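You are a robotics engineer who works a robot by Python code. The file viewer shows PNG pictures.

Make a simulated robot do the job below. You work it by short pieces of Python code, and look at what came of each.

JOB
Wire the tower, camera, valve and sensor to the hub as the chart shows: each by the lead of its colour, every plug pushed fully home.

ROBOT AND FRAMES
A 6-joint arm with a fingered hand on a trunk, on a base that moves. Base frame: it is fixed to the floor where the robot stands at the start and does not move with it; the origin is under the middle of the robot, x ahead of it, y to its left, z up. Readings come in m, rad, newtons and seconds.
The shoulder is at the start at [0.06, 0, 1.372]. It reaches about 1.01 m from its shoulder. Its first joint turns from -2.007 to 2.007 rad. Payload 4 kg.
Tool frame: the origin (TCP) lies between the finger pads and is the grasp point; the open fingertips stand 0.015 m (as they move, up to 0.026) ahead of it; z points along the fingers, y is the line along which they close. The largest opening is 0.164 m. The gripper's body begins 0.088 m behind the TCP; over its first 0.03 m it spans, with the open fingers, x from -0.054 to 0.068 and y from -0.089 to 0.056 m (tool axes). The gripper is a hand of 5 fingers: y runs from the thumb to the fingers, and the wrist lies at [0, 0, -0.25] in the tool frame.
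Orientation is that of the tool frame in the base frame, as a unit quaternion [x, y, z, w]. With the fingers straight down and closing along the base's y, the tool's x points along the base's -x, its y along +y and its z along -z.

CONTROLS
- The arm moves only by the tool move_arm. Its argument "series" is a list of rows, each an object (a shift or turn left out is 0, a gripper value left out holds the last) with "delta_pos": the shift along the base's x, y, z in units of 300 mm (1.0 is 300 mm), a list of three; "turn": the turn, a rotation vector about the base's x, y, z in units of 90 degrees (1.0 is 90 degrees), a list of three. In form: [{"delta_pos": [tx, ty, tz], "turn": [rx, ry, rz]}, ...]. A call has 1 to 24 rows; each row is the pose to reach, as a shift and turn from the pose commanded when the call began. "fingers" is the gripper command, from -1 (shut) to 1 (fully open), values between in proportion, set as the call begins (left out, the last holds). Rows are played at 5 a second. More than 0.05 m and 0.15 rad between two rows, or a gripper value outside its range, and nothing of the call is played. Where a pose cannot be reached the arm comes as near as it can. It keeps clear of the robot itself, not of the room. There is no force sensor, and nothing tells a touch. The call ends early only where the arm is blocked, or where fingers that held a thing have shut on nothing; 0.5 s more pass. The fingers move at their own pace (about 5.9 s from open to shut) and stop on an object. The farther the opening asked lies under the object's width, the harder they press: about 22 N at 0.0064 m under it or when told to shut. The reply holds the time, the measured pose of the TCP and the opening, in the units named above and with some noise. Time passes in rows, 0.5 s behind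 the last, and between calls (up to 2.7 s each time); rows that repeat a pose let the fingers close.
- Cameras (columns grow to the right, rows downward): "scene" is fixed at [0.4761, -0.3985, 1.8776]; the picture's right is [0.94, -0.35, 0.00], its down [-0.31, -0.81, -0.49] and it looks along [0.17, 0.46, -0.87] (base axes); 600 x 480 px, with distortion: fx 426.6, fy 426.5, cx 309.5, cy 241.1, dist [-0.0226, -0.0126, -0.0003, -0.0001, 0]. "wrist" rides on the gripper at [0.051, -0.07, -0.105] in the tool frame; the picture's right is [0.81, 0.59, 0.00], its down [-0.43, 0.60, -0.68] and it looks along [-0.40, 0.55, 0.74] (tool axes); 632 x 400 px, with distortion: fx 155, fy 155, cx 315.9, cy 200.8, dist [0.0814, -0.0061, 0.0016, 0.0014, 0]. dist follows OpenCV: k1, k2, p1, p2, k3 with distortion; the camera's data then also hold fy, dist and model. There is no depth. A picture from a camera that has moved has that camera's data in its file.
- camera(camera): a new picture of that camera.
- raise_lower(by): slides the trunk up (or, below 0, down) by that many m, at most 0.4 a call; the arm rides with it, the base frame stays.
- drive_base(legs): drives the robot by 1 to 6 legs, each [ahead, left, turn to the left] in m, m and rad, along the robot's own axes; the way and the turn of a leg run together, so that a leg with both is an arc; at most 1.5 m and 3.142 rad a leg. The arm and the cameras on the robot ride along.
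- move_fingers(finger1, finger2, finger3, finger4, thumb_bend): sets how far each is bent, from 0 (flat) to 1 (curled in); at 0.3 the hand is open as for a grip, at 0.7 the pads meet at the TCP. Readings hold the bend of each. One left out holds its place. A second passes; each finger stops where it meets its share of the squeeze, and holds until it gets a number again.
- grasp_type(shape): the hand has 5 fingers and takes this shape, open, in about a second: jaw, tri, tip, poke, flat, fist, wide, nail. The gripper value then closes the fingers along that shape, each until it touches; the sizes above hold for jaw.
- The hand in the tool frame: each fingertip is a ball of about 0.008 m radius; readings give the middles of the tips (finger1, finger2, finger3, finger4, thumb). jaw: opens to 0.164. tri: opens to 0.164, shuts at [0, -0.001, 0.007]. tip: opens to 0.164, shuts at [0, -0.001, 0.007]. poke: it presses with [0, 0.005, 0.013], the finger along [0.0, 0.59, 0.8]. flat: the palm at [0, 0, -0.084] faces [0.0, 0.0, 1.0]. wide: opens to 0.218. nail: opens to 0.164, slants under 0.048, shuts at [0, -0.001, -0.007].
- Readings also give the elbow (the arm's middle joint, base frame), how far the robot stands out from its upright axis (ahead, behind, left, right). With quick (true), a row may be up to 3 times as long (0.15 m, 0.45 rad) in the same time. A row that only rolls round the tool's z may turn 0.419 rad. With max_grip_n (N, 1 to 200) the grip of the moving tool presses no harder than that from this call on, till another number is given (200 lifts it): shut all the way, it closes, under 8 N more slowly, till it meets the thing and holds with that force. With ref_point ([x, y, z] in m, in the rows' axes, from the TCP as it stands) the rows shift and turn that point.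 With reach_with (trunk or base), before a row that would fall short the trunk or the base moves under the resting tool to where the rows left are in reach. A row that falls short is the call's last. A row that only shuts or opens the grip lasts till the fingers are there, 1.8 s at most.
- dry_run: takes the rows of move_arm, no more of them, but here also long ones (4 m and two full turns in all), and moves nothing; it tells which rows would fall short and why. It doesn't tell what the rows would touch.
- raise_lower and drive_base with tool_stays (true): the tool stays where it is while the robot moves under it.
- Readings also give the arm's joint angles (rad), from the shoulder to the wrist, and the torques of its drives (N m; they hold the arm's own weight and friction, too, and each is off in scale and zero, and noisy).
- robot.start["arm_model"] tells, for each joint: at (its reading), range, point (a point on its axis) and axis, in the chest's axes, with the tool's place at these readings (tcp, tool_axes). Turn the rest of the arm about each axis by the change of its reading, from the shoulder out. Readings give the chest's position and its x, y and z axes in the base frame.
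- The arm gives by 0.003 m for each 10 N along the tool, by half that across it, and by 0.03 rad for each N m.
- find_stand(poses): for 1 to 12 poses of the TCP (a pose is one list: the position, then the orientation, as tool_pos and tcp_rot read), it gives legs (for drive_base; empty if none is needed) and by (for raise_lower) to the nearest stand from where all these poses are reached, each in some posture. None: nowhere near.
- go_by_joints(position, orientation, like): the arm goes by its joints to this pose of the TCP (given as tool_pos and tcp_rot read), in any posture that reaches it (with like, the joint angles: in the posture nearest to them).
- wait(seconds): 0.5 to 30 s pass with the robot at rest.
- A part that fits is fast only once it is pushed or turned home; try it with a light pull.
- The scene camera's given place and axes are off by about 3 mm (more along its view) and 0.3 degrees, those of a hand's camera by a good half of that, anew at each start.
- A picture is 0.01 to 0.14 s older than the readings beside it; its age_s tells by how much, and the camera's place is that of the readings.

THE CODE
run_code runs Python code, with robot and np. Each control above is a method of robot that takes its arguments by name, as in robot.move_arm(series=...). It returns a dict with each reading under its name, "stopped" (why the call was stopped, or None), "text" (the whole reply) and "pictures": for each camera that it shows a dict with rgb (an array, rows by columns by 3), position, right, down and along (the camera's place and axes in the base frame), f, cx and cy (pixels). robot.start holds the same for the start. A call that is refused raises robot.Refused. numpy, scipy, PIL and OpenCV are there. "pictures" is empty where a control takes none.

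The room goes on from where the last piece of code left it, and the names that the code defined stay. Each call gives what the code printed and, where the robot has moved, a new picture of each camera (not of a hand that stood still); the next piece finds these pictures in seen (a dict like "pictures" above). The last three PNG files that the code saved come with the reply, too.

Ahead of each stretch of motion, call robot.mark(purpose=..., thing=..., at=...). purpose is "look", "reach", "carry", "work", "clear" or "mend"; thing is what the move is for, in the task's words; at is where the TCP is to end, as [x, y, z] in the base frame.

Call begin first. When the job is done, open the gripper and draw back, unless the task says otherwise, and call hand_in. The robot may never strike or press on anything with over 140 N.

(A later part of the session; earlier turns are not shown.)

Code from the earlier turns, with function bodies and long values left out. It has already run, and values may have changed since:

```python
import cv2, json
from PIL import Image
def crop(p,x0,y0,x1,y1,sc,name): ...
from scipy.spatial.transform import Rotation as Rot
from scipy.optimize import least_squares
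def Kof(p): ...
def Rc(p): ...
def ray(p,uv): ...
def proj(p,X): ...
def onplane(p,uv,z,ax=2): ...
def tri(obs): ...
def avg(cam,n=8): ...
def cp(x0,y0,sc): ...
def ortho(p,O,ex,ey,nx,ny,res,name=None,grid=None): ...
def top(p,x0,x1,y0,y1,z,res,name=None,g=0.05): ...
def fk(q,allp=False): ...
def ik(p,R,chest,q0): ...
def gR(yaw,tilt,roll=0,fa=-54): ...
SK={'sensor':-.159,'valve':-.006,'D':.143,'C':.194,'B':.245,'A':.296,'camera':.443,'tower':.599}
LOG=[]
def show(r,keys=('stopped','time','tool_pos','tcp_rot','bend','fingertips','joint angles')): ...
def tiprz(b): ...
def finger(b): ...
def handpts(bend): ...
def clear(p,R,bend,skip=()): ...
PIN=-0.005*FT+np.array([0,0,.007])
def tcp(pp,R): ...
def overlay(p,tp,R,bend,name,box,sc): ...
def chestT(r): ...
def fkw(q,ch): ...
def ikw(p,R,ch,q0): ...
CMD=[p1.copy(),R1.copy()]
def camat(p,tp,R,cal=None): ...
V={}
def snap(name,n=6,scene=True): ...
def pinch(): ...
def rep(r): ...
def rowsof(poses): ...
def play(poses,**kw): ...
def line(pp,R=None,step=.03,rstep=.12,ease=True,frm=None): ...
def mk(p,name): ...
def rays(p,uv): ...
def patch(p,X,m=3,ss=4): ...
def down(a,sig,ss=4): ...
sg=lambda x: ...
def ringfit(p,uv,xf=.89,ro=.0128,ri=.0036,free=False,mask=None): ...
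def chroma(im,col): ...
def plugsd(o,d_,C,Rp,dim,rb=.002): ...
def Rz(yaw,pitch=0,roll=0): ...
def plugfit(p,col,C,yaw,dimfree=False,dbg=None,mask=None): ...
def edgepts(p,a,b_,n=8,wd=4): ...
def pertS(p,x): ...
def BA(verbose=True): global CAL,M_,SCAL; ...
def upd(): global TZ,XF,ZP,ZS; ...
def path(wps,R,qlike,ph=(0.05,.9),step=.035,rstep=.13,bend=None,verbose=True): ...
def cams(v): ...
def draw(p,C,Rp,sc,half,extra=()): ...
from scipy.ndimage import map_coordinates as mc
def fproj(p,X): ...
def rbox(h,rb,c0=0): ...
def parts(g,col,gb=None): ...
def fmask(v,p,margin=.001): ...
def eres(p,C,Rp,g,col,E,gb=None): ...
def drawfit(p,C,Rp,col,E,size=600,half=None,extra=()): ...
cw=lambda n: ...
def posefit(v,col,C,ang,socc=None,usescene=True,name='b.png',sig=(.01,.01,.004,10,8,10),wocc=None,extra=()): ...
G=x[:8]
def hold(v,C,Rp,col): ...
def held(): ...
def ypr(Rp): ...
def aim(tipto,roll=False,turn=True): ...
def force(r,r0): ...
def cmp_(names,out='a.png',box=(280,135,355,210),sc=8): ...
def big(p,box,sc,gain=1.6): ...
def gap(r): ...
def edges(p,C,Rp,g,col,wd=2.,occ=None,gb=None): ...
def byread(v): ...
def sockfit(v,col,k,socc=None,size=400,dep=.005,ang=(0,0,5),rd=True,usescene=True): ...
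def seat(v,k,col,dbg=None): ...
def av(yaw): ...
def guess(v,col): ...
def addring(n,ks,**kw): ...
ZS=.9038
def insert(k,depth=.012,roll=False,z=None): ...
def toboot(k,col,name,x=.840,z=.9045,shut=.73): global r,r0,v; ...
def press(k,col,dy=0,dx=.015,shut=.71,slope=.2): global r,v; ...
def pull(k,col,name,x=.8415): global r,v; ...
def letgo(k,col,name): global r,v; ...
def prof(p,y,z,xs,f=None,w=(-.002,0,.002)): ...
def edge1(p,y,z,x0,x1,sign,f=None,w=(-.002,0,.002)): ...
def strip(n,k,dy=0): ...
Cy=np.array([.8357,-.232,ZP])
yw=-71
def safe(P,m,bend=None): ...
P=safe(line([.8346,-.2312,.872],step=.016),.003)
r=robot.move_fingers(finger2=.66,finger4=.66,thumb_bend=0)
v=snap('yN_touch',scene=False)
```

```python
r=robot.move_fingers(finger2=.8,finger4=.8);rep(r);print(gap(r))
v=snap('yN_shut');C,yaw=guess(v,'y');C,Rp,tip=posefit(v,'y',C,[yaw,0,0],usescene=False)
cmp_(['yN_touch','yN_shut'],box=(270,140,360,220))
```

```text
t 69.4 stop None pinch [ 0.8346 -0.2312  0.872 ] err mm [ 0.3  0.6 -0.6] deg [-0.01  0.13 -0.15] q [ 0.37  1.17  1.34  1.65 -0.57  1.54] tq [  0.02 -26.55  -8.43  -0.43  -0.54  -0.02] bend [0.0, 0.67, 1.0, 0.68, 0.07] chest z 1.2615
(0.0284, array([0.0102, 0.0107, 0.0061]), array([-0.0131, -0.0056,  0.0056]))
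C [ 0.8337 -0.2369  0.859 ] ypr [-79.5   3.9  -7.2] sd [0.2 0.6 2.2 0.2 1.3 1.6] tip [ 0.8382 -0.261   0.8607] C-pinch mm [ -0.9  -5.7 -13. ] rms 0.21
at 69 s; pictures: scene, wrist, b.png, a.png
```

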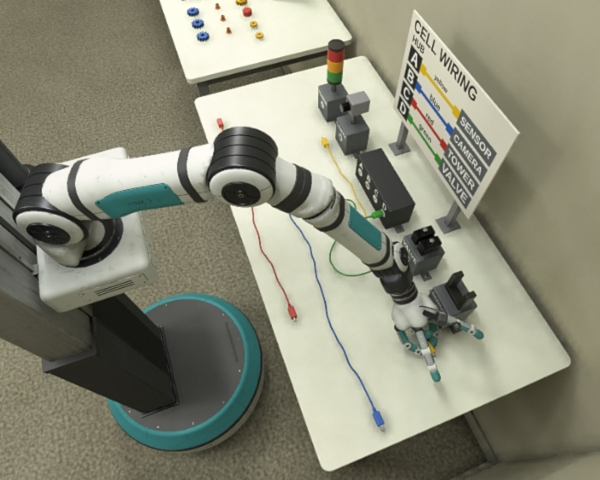

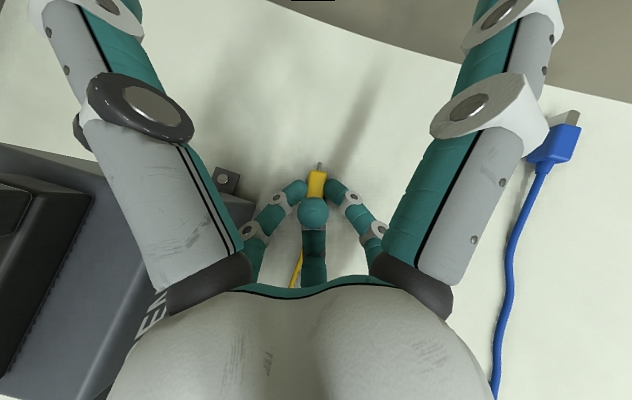

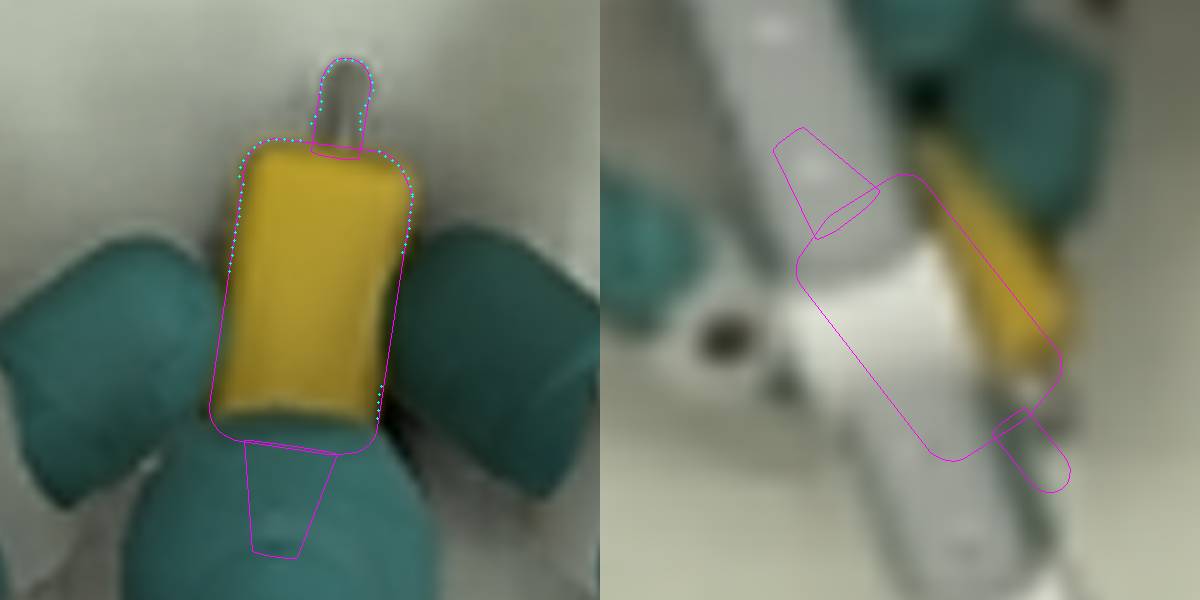

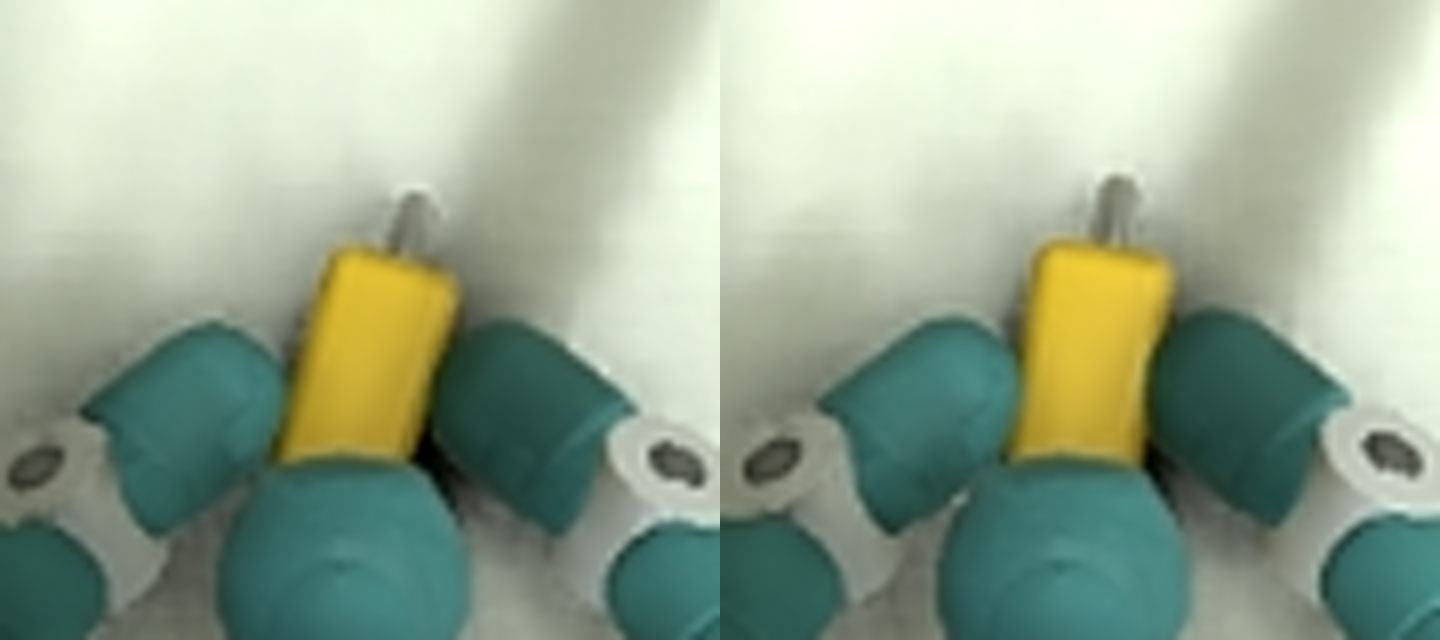

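```python
t=proj(cams(v)[1],[.834,-.235,.868])[0]
C,Rp,tip=posefit(v,'y',[.8338,-.2345,.868],[-79.5,0,0],sig=(.01,.01,.002,10,3,5),socc=lambda u:u[0]<t[0]+1+.3*(u[1]-t[1]) or u[1]<t[1]-2,name='c.png')
C[2]=np.clip(C[2],.8672,.870);hold(v,C,Rz(-79.5,1,0),'y')
pp,R=aim([XF-.022,SK['sensor'],ZS]);print(pp)
P=safe(path([[.828,-.228,.90],[.815,-.195,.912],pp],R,[0.55,1.1,0,1.4,1.7,.45,.4],verbose=True,step=.028,ph=(.1,.92)),.005)
robot.mark(purpose='carry',thing='yellow lead: plug to the sensor',at=P[-1][0].tolist())
r=play(P);print(gap(r))
v=snap('sensor_pre');addring('sensor_pre',['sensor'])
C,Rp,tip=held();print('expected',C,ypr(Rp),tip)
C,Rp,tip=posefit(v,'y',C,ypr(Rp),usescene=False,sig=(.01,.01,.001,10,8,10))
crop(v,255,100,375,220,8,'a.png')
```

```text
C [ 0.8329 -0.2336  0.8719] ypr [-79.6  -1.4  -1.8] sd [0.3 0.2 0.8 0.8 1.2 1.7] tip [ 0.8374 -0.2577  0.8713] C-pinch mm [-1.7 -2.4 -0.1] rms 0.4
[ 0.8353 -0.1589  0.9058]
[ 0.832 -0.23   0.888] yaw -69 pitch -1 [ 0.38  1.12  1.39  1.65 -0.54  1.51] (0.0183, 'sensor', 'f4_5') 0.022
[ 0.83  -0.229  0.896] yaw -63 pitch -4 [ 0.41  1.07  1.44  1.65 -0.45  1.4 ] (0.0252, 'sensor', 'f4_5') 0.0299
[ 0.828 -0.228  0.9  ] yaw -56 pitch -6 [ 0.44  1.03  1.48  1.65 -0.35  1.28] (0.0235, 'stop', 'f5_10') 0.0345
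[ 0.825 -0.224  0.904] yaw -49 pitch -8 [ 0.47  1.    1.52  1.65 -0.26  1.16] (0.016, 'stop', 'f5_11') 0.0379
[ 0.822 -0.218  0.907] yaw -42 pitch -10 [ 0.49  0.97  1.55  1.65 -0.16  1.05] (0.0069, 'stop', 'f5_15') 0.0409
[ 0.819 -0.212  0.909] yaw -35 pitch -10 [ 0.52  0.95  1.58  1.65 -0.07  0.93] (-0.0058, 'stop', 'f5_17') 0.0434
[ 0.816 -0.204  0.911] yaw -28 pitch -11 [0.55 0.94 1.61 1.65 0.03 0.81] (-0.0008, 'stop', 'f5_17') 0.0451
[ 0.815 -0.197  0.912] yaw -21 pitch -10 [0.57 0.93 1.62 1.65 0.12 0.7 ] (0.0052, 'stop', 'f5_17') 0.0458
[ 0.815 -0.191  0.912] yaw -14 pitch -9 [0.6  0.93 1.63 1.64 0.22 0.58] (0.0117, 'stop', 'f5_17') 0.0458
[ 0.817 -0.184  0.912] yaw -7 pitch -7 [0.62 0.94 1.63 1.64 0.31 0.47] (0.0185, 'stop', 'f5_17') 0.0455
[ 0.82  -0.177  0.911] yaw -0 pitch -5 [0.64 0.96 1.62 1.64 0.4  0.36] (0.0271, 'stop', 'f5_17') 0.0449
[ 0.825 -0.17   0.91 ] yaw 6 pitch -2 [0.66 0.99 1.6  1.64 0.49 0.25] (0.0352, 'stop', 'f1_17') 0.0436
[ 0.835 -0.159  0.906] yaw 8 pitch -1 [0.64 1.01 1.57 1.64 0.51 0.22] (0.0164, 'stop', 'f1_17') 0.04
13 rows; end [0.64 1.01 1.57 1.64 0.51 0.22] min clear (-0.0058, 'stop', 'f5_17') (0.022, 'table', 'f2_17')
clearance (-0.0058, 'stop', 'f5_17')
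Traceback (most recent call last):
  File "code57", line 6, in <module>
    P=safe(path([[.828,-.228,.90],[.815,-.195,.912],pp],R,[0.55,1.1,0,1.4,1.7,.45,.4],verbose=True,step=.028,ph=(.1,.92)),.005)
  File "code55", line 8, in safe
    print('clearance',min(o));assert min(o)[0]>m,'too close';return P
                                     ^^^^^^^^^^^
AssertionError: too close
at 69 s; pictures: c.png
```

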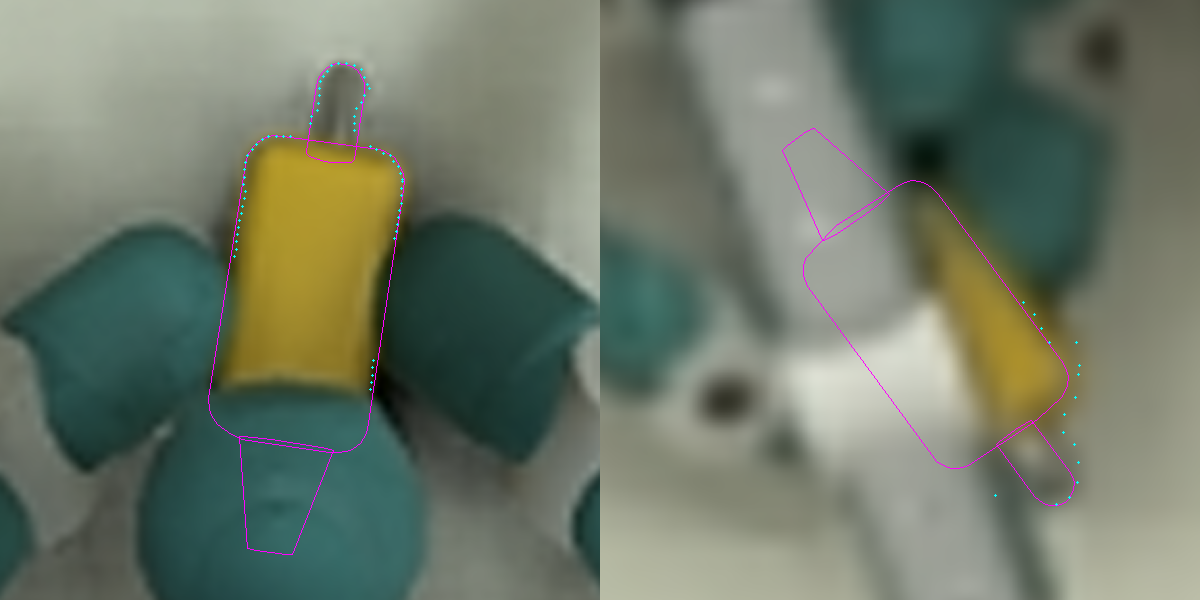

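```python
hold(v,np.array([.8333,-.2345,.8683]),Rz(-79.5,0,0),'y')
pp,R=aim([XF-.022,SK['sensor'],ZS]);print(pp)
P=safe(path([[.812,-.228,.90],[.783,-.195,.915],pp],R,[0.55,1.1,0,1.4,1.7,.45,.4],verbose=False,step=.028,ph=(.1,.9)),.005)
robot.mark(purpose='carry',thing='yellow lead: plug to the sensor',at=P[-1][0].tolist())
r=play(P);print(gap(r))
v=snap('sensor_pre');addring('sensor_pre',['sensor'])
C,Rp,tip=held();print('expected',C,ypr(Rp),tip)
C,Rp,tip=posefit(v,'y',C,ypr(Rp),usescene=False,sig=(.01,.01,.001,10,8,10))
crop(v,255,100,375,220,8,'a.png')
```

```text
[ 0.8344 -0.1591  0.9075]
14 rows; end [0.65 1.01 1.58 1.66 0.54 0.2 ] min clear (0.019, 'stop', 'f1_17') (0.0207, 'table', 'f2_17')
clearance (0.0174, 'sensor', 'f4_5')
t 72.7 stop None pinch [ 0.8344 -0.1591  0.9075] err mm [ 1.3  0.2 -1. ] deg [-0.21  0.14 -0.16] q [0.65 1.01 1.58 1.67 0.53 0.2 ] tq [  0.45 -25.53  -7.62   0.5    0.85  -0.05] bend [0.0, 0.67, 1.0, 0.68, 0.07] chest z 1.2616
(0.0284, array([0.0102, 0.0107, 0.0061]), array([-0.0131, -0.0056,  0.0056]))
sensor ring [-0.1613  0.9057  0.012   0.0036] 5.6
expected [ 0.8374 -0.161   0.9038] [ 0. -0. -0.] [ 0.8619 -0.161   0.9038]
C [ 0.8372 -0.1609  0.9043] ypr [-0.8  1.5 -0.7] sd [0.3 0.1 1.  0.3 1.2 1.8] tip [ 0.8618 -0.1613  0.9049] C-pinch mm [ 2.9 -1.8 -3.2] rms 0.15
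at 73 s; pictures: scene, wrist, b.png, a.png
```

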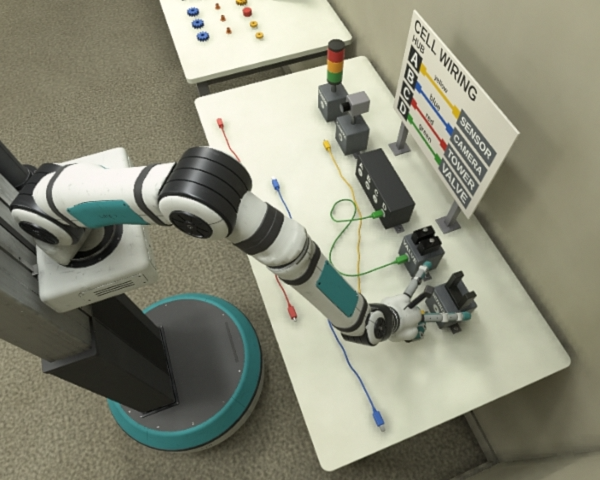

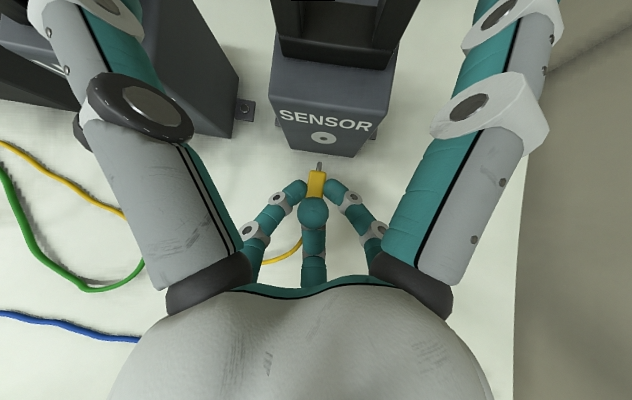

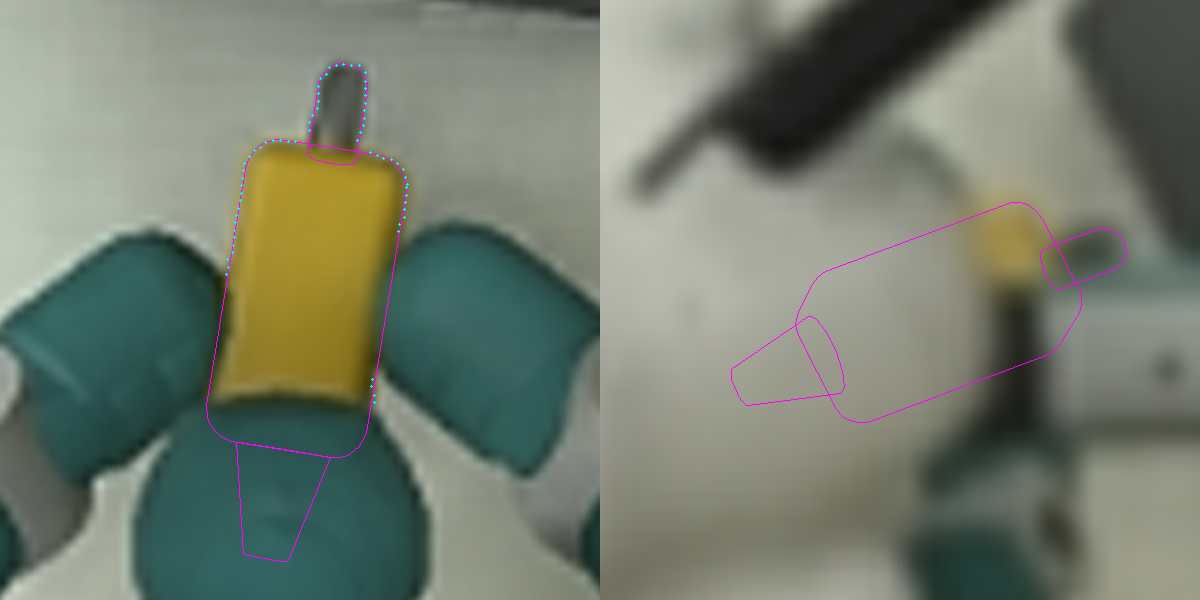

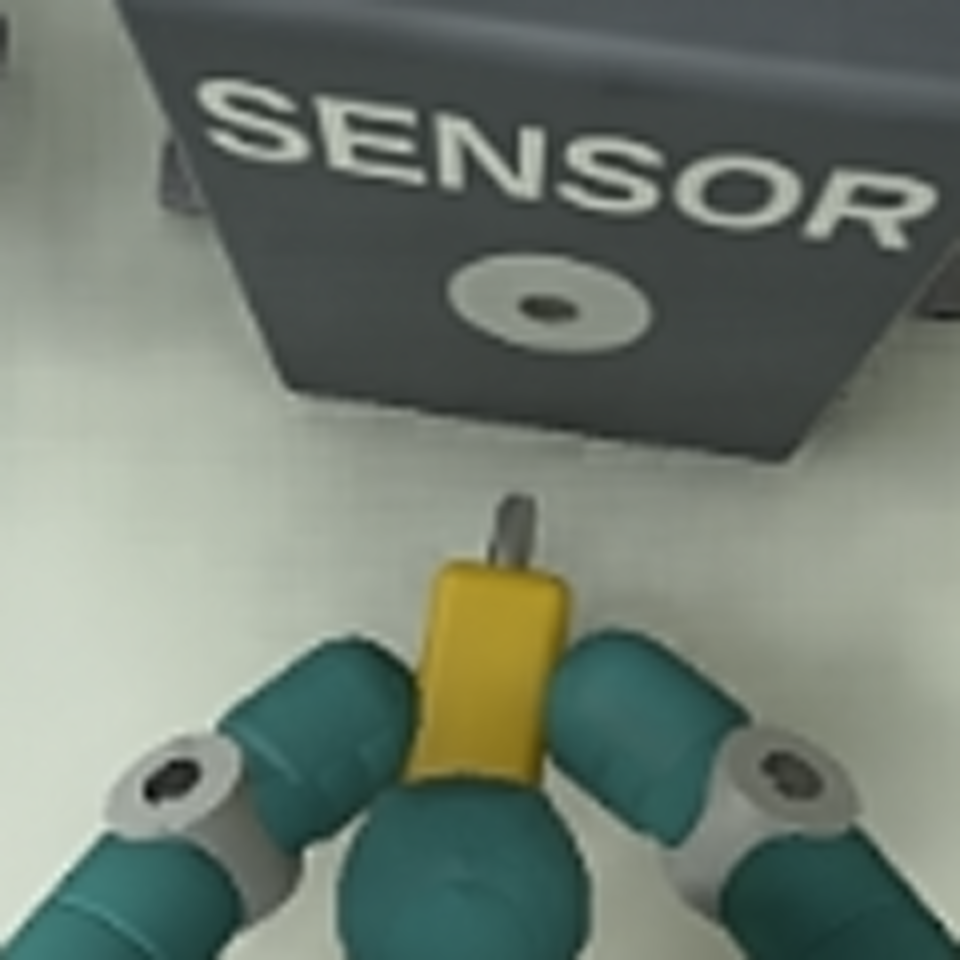

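```python
SK['sensor']=-.1613
hold(v,C,Rz(-.6,.8,0),'y')
def insert(k,depth=.013,roll=False,z=None):
    pp,R=aim([XF-.003,SK[k],ZS if z is None else z],roll=roll)
    P=line(pp,R,step=.008,rstep=.04)
    for d_ in np.linspace(0,depth+.003,int(round((depth+.003)/.0023))+1)[1:]:
        P.append((tcp(pp+[d_,0,.28*max(0,d_-.0065)],R),R))
    return safe(P,.002)
r0=r;P=insert('sensor',depth=.012)
robot.mark(purpose='work',thing='yellow plug into the sensor',at=P[-1][0].tolist())
r=play(P);print('F',force(r,r0),gap(r))
v=snap('sensor_push');seat(v,'sensor','y');cmp_(['sensor_pre','sensor_push'],box=(270,125,360,220),sc=8)
```

```text
clearance (0.0048, 'sensor', 'f2_17')
t 75.4 stop None pinch [ 0.8685 -0.1595  0.9095] err mm [-1.8 -1.5 -0.1] deg [0.05 0.13 0.09] q [0.62 1.05 1.46 1.52 0.52 0.39] tq [ -3.57 -27.28 -10.64   0.86   1.19   0.03] bend [0.0, 0.68, 1.0, 0.67, 0.07] chest z 1.2613
F [ 9.7756  0.502  -2.604 ] (0.0265, array([0.006 , 0.0132, 0.0047]), array([-0.0138, -0.0044,  0.0054]))
gap mm 4.8 ring off [ 0.2 -1.2]
at 75 s; pictures: scene, wrist, a.png
```

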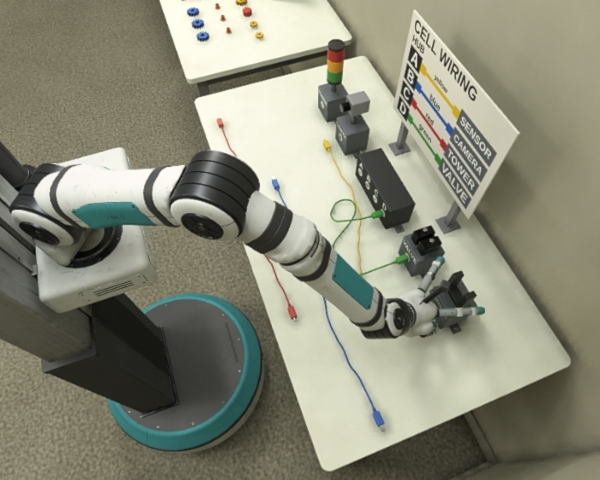

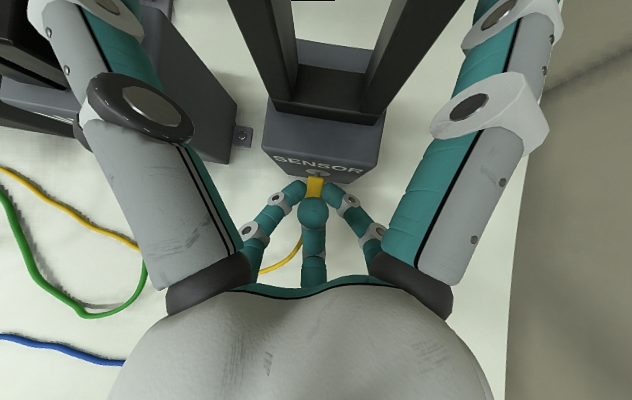

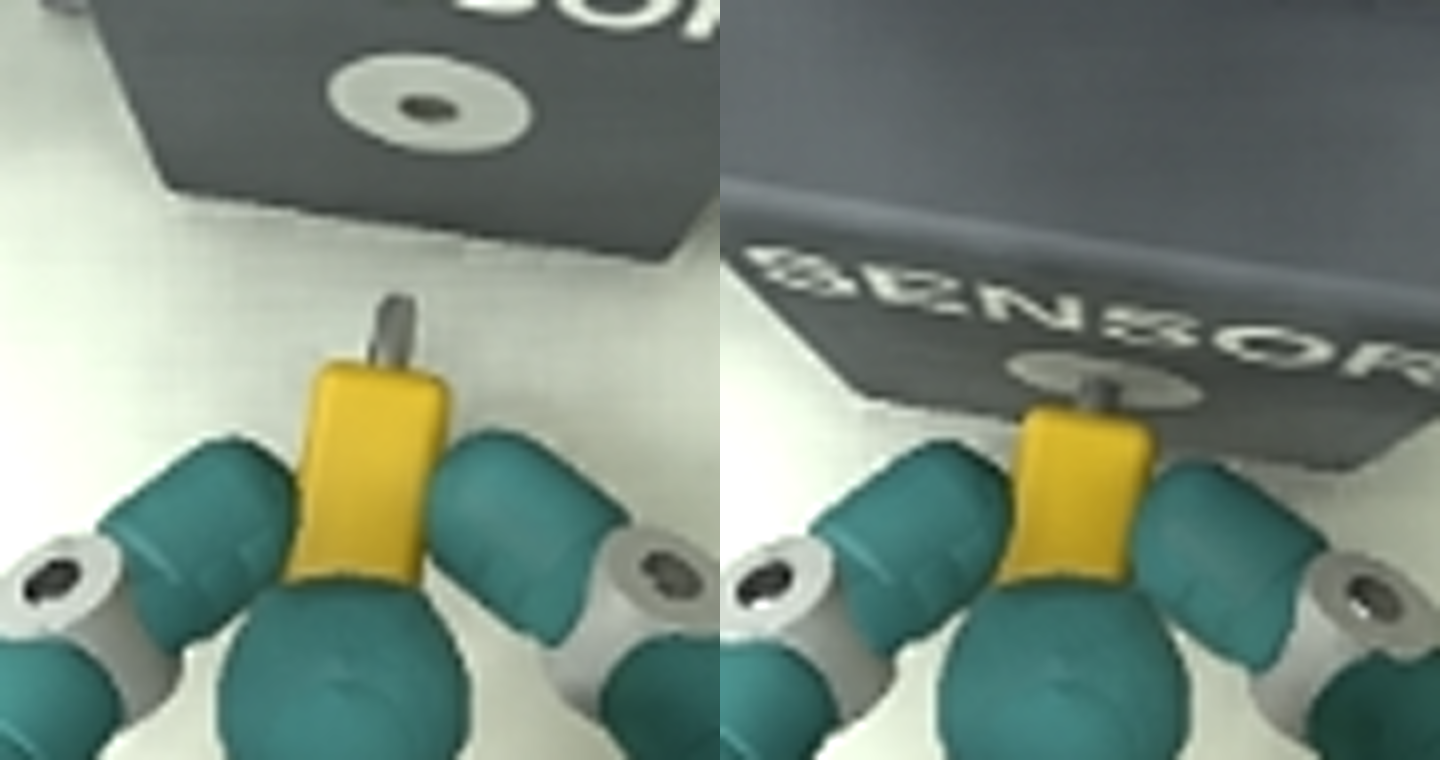

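```python
def bootoff(v,col):
    """left-right place of the boot and ring against the hand's middle plane"""
    p=cams(v)[0];pp=v['tp']+v['R']@PIN;ys=np.arange(-.009,.009,.0002);cr=chroma(p['rgb'],col);o=[]
    for x in(.004,.007):
        pr=np.maximum(mc(cr,fproj(p,np.c_[pp[0]+x+0*ys,pp[1]+ys,ZS+0*ys]).T[::-1],order=1),0);pr=np.maximum(pr-.4*pr.max(),0);o.append(pr@ys/pr.sum())
    print('boot offset mm',np.round(np.array(o)*1e3,1));return float(np.mean(o))
toboot('sensor','y','yellow plug in the sensor',z=.904);dy=bootoff(v,'y')
cmp_(['sensor_back'],box=(270,125,360,220),sc=8)
```

```text
t 76.3 stop None pinch [ 0.8685 -0.1595  0.9095] err mm [ 1.3 -0.1 -0.5] deg [ 0.09 -0.07  0.16] q [0.62 1.06 1.45 1.52 0.52 0.38] tq [ -0.06 -25.53  -8.66   0.42   0.64   0.  ] bend [0.0, 0.62, 1.0, 0.62, 0.07] chest z 1.2615
t 77.3 stop None pinch [ 0.84   -0.1613  0.904 ] err mm [-0.7  0.3 -0.8] deg [0.09 0.03 0.24] q [0.61 1.   1.62 1.91 0.45 0.1 ] tq [  0.03 -24.78  -8.18   0.26   0.79   0.02] bend [0.0, 0.62, 1.0, 0.62, 0.07] chest z 1.2615
gap mm 4.6 ring off [-0.7 -0.9]
boot offset mm [1.6 1.4]
at 77 s; pictures: scene, wrist, a.png
```

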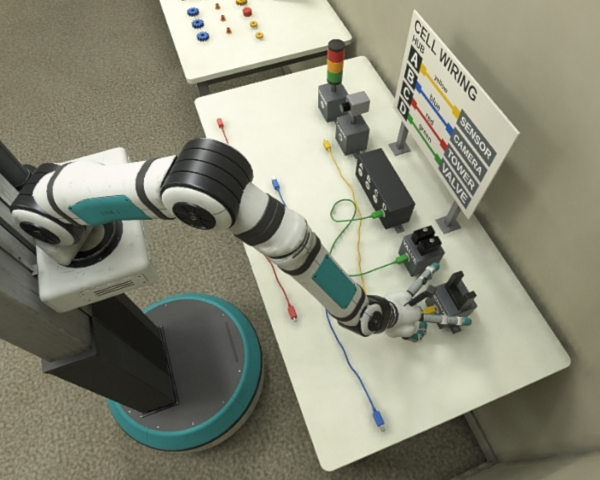

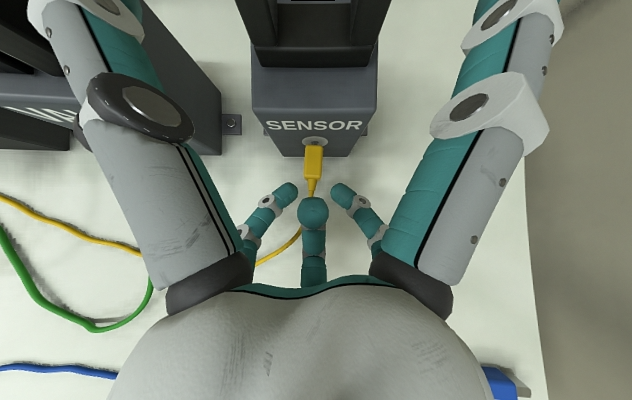

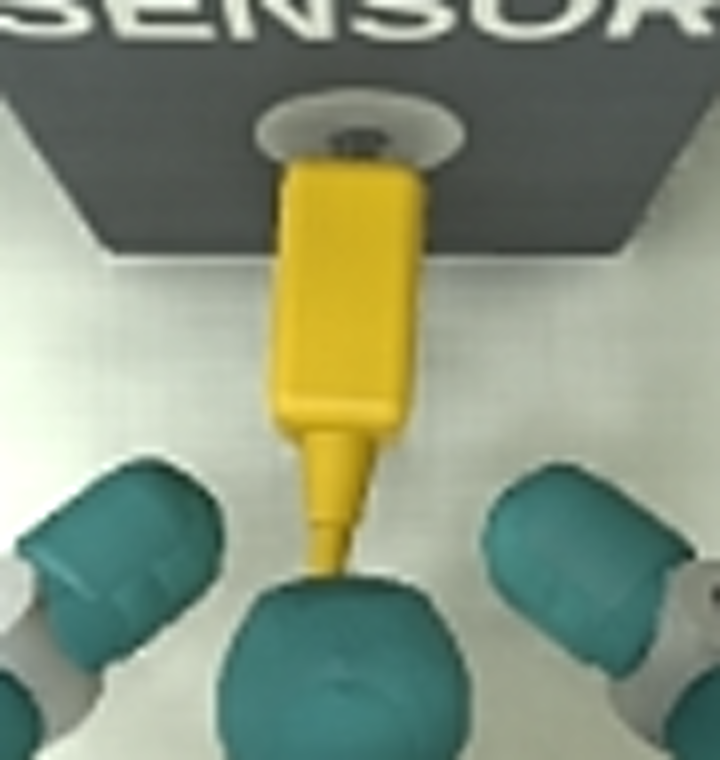

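```python
press('sensor','y',dy=0,dx=.017,slope=.15)
```

```text
t 78.6 stop None pinch [ 0.84   -0.1613  0.904 ] err mm [-0.8  0.3 -1. ] deg [ 0.15 -0.03  0.38] q [0.61 1.   1.62 1.9  0.45 0.11] tq [ -0.11 -25.93  -8.36   0.45   1.05  -0.04] bend [0.0, 0.69, 1.0, 0.68, 0.07] chest z 1.2615
(0.0193, array([0.0057, 0.0083, 0.0068]), array([-0.01  , -0.0029,  0.0076]))
t 80.7 stop None pinch [ 0.857  -0.1613  0.9064] err mm [-7.3 -0.9 -1.3] deg [0.   0.65 0.21] q [0.6  1.01 1.58 1.84 0.43 0.18] tq [ -4.8  -30.34 -15.2    1.3    2.8    0.04] bend [0.0, 0.68, 1.0, 0.67, 0.07] chest z 1.2618
F [16.0234 -0.4955  1.1911] (0.0175, array([0.0027, 0.0103, 0.0073]), array([-0.0122,  0.0011,  0.0076]))
gap mm -0.3 ring off [ 0.4 -1.1]
at 81 s; pictures: scene, wrist, a.png
```

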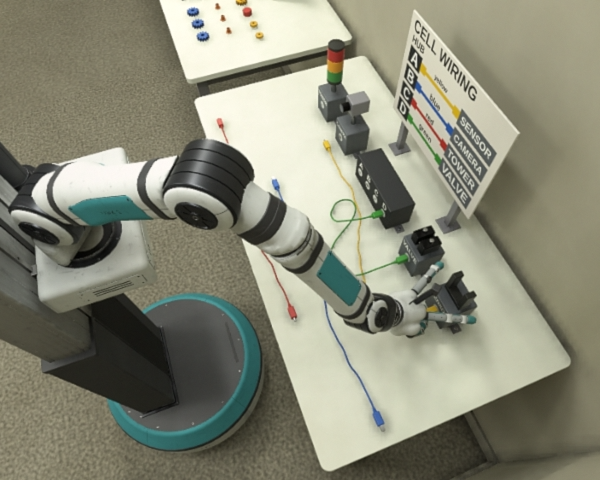

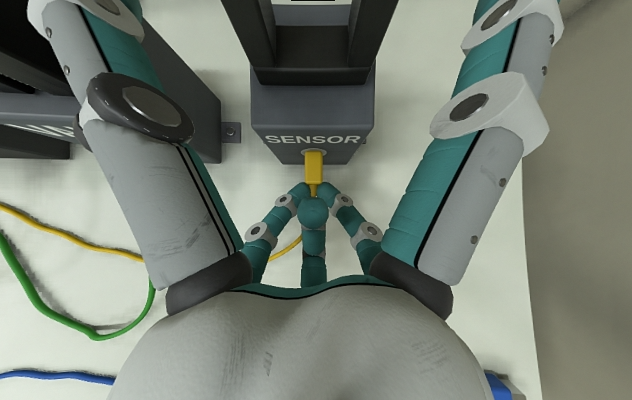

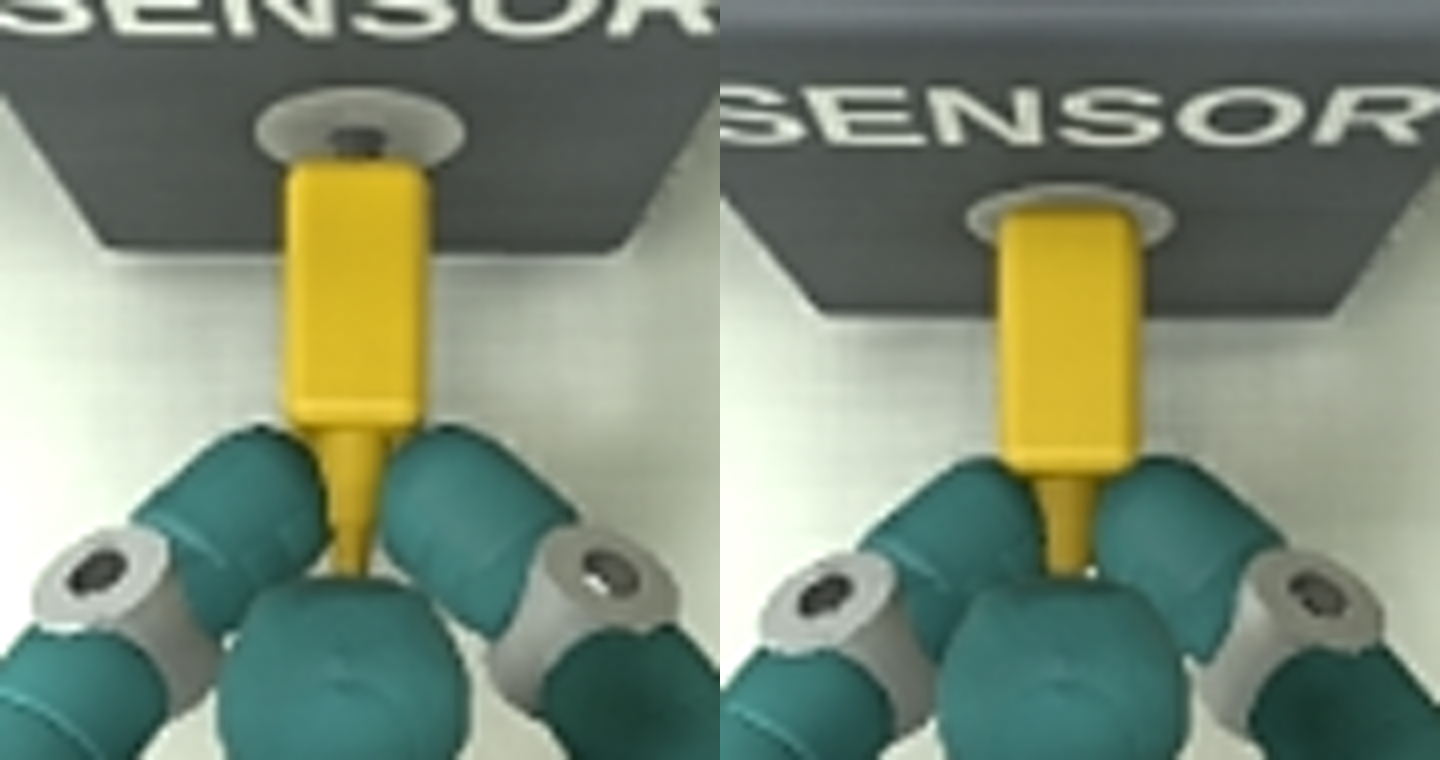

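```python
r=play(line(pinch()+[.005,0,.0022],step=.002,ease=False));print('F',force(r,r0),gap(r))
v=snap('sensor_press2');seat(v,'sensor','y');cmp_(['sensor_press','sensor_press2'],box=(270,125,360,220),sc=8)
```

```text
t 81.6 stop None pinch [ 0.862  -0.1613  0.9086] err mm [-12.   -1.3  -3.5] deg [-0.01  0.98 -0.02] q [0.6  1.01 1.57 1.83 0.42 0.2 ] tq [ -7.33 -35.57 -20.21   2.12   4.36   0.01] bend [0.0, 0.69, 1.0, 0.67, 0.07] chest z 1.2614
F [24.7418 -0.6345  5.3324] (0.018, array([0.0024, 0.01  , 0.0071]), array([-0.0124, -0.0001,  0.0083]))
gap mm -0.5 ring off [ 0.1 -1. ]
at 82 s; pictures: scene, wrist, a.png
```

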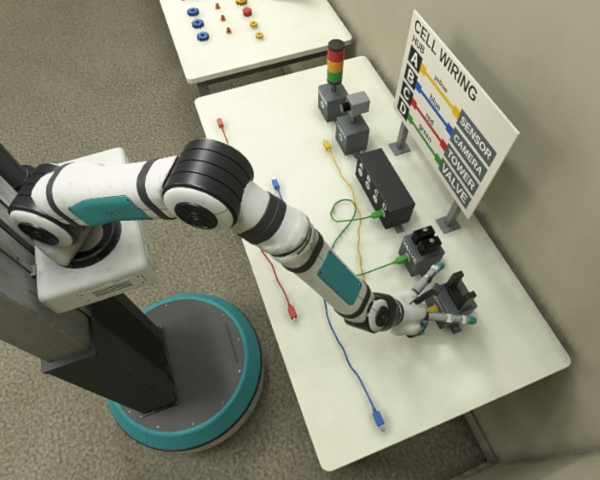

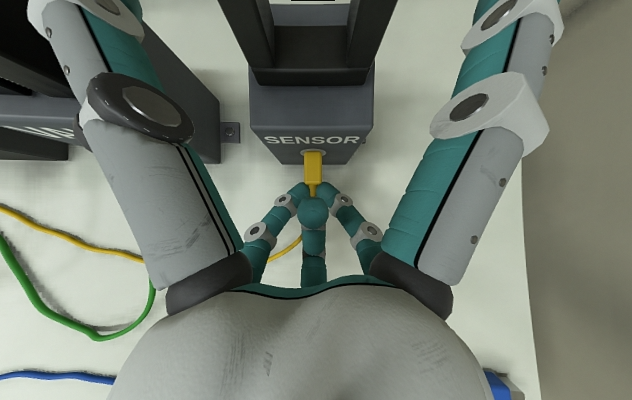

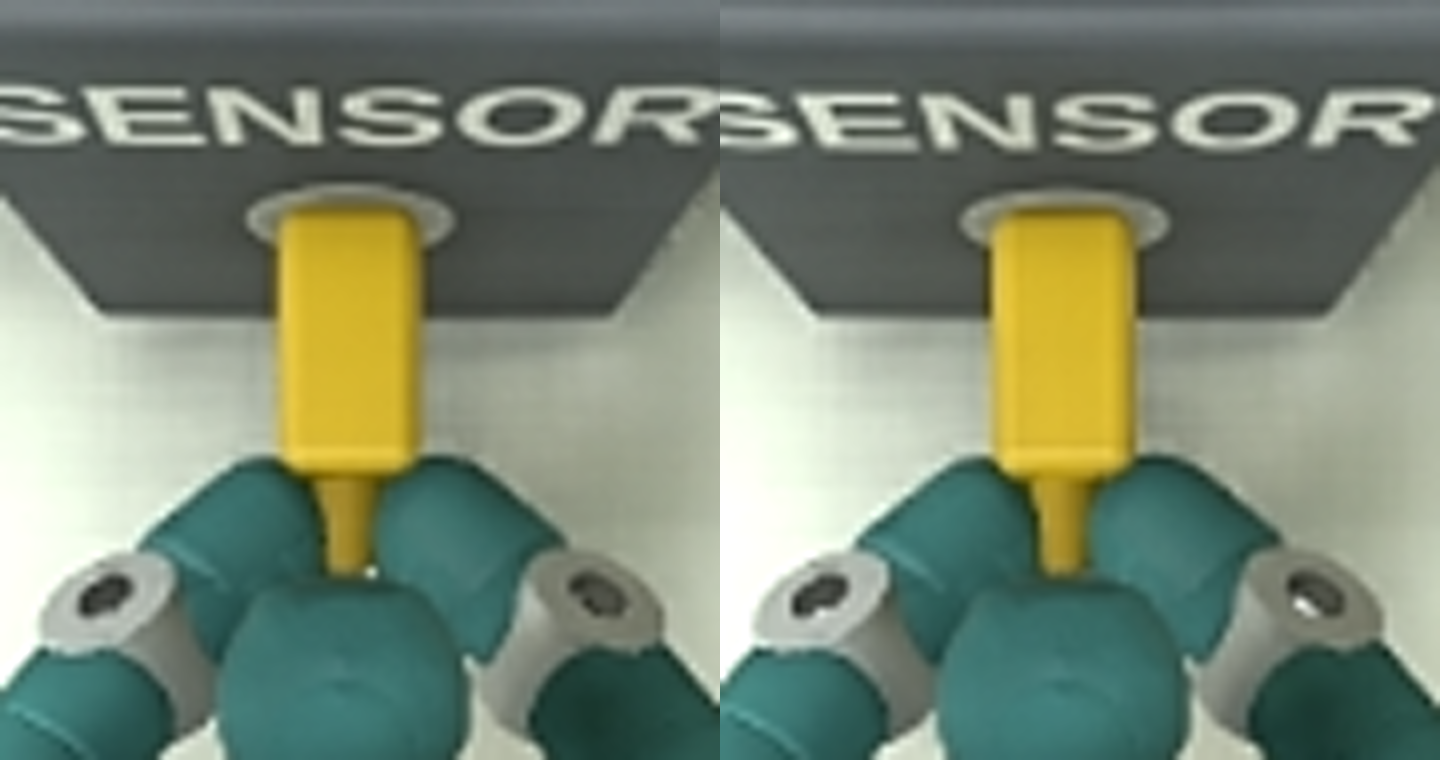

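```python
pull('sensor','y','yellow plug in the sensor',x=.841)
letgo('sensor','y','yellow plug in the sensor')
Image.fromarray(cv2.resize(np.hstack([strip('D_done','D',-.001),strip('valve_done','valve',.001)]+[strip(n,'sensor',-.001) for n in('sensor_back','sensor_press2','sensor_pull','sensor_done')]),None,fx=1.2,fy=2)).save('b.png')
top(cams(v)[1],0.48,1.0,-0.42,0.82,ZP,0.001,'c.png');
```

```text
t 83.2 stop None pinch [ 0.841  -0.1613  0.904 ] err mm [ 2.7  0.2 -0.4] deg [-0.14 -0.13  0.26] q [0.61 1.   1.61 1.91 0.45 0.1 ] tq [  1.57 -24.79  -6.51   0.27   0.45  -0.03] bend [0.0, 0.69, 1.0, 0.69, 0.07] chest z 1.2608
F [-4.9258  0.0188  2.0789] (0.0179, array([0.0056, 0.0075, 0.0074]), array([-0.0095, -0.0021,  0.0065]))
gap mm -0.5 ring off [-0.7 -0.9]
t 84.4 stop None pinch [ 0.841  -0.1613  0.904 ] err mm [ 1.1 -0.4 -0.2] deg [-0.14  0.04  0.15] q [0.61 1.   1.61 1.91 0.45 0.1 ] tq [ -0.25 -24.95  -7.79   0.34   0.85   0.  ] bend [0.0, 0.62, 1.0, 0.62, 0.07] chest z 1.2616
gap mm -0.1 ring off [ 0.7 -0.7]
at 84 s; pictures: scene, wrist, a.png, b.png, c.png
```

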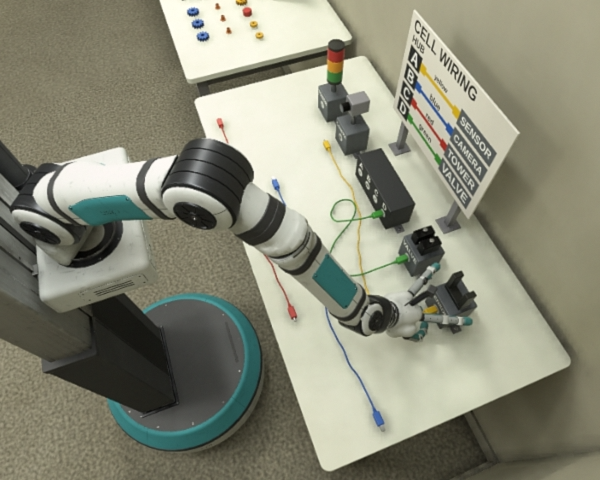

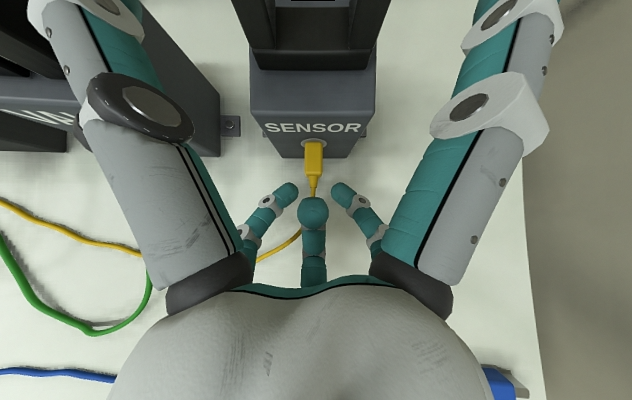

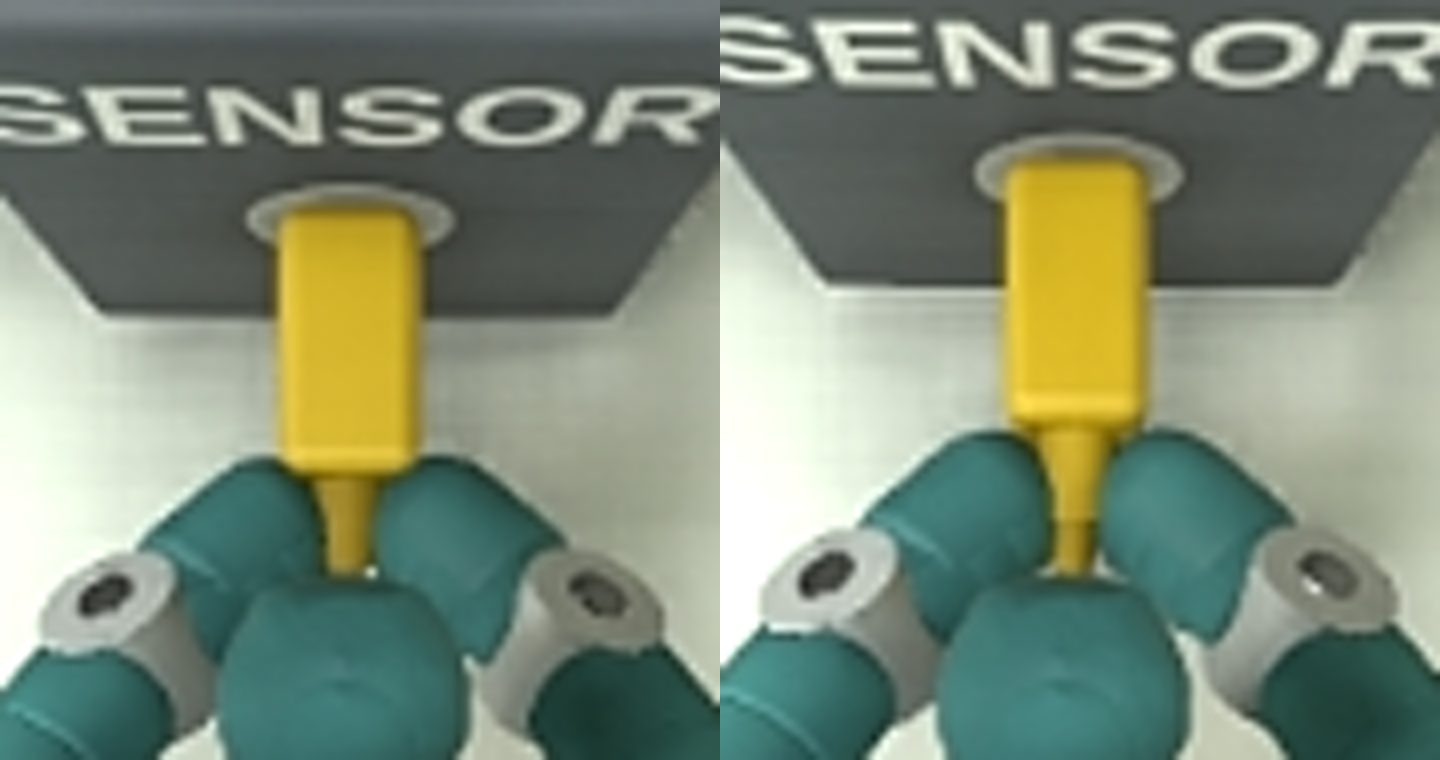

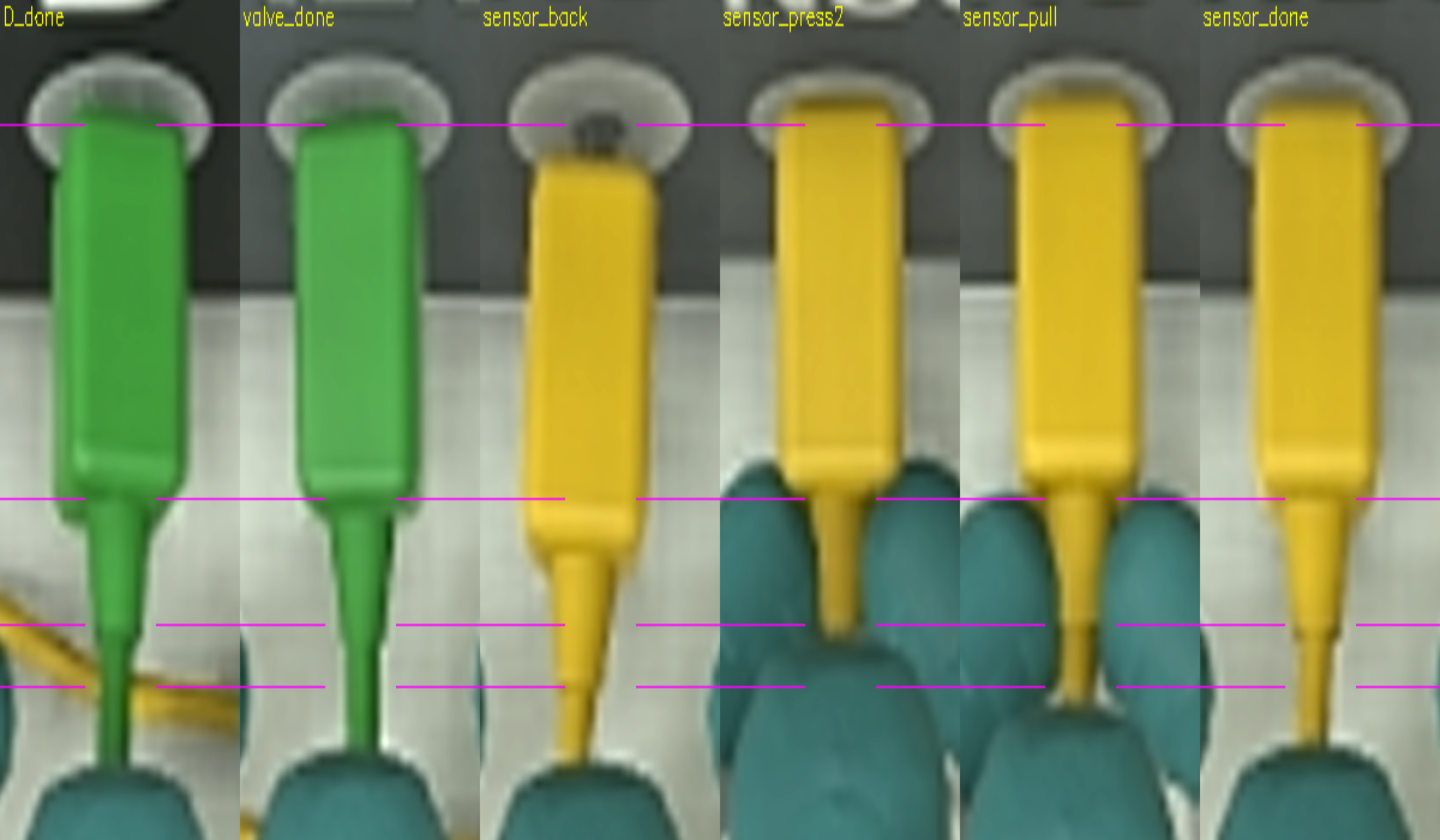

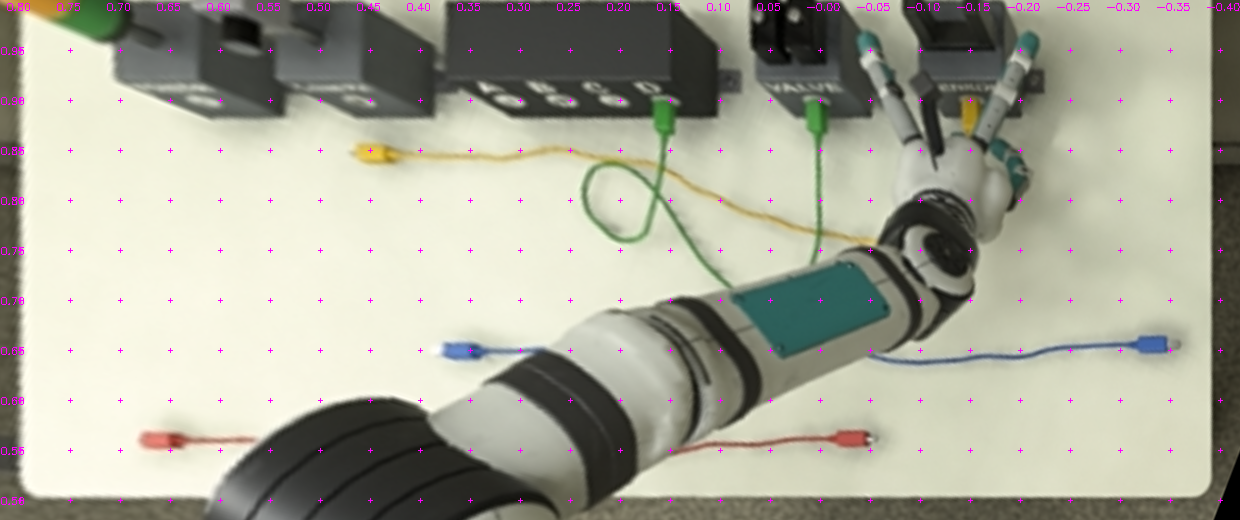

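```python
def seatfit(vn,Sp,col,k,size=450):
    vw=cams(byread(V[vn]))[0];vs=pertS(Sp,SCAL);y=SK[k]
    rt=edge1(vw,y,ZS+.0122,XF-.004,XF+.0028,-1,w=(-.001,0,.001))-XF
    def pose(x): Rp=Rz(*x[1:4]);return np.array([XF+.004,y,ZS])-Rp[:,0]*(.019+x[0]),Rp
    x=np.r_[0,0,0,0,0,0.];sig=[.01,10,10,15,.002,.0005]
    for it in range(6):
        C,Rp=pose(x);Ew=[e for e in edges(vw,C+[rt,x[4],0],Rp,G,col,2 if it<3 else 1.2) if e[0]!=1]
        Es=[e for e in edges(vs,C+[0,x[5],0],Rp,G,col,1.) if e[0]!=1]
        def f(x):
            C,Rp=pose(x);return np.r_[eres(vw,C+[rt,x[4],0],Rp,G,col,Ew)/.4,eres(vs,C+[0,x[5],0],Rp,G,col,Es)/.2,x/sig]
        x=least_squares(f,x,x_scale=[1e-3,2,2,2,1e-3,1e-3],loss='soft_l1',max_nfev=15).x
    C,Rp=pose(x);print(k,'axis gap mm %.2f'%(x[0]*1e3),'ypr',np.round(x[1:4],1),np.round(x[4:]*1e3,1))
    return np.vstack([drawfit(vw,C+[rt,x[4],0],Rp,col,Ew,size),drawfit(vs,C+[0,x[5],0],Rp,col,Es,size)])
SK['valve']=-.0117
Image.fromarray(np.hstack([seatfit('D_done',V['gN_shut']['S'],'g','D'),seatfit('valve_done',v['S'],'g','valve'),seatfit('sensor_done',v['S'],'y','sensor')])).save('a.png')
```

```text
D axis gap mm 1.56 ypr [ 0.1 -0.4 13.3] [-0.6  1.8]
valve axis gap mm 1.31 ypr [ 1.2  4.1 -1. ] [0.7 1.7]
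sensor axis gap mm 0.76 ypr [0.7 0.6 2.1] [-0.2  1. ]
at 84 s; pictures: a.png
```

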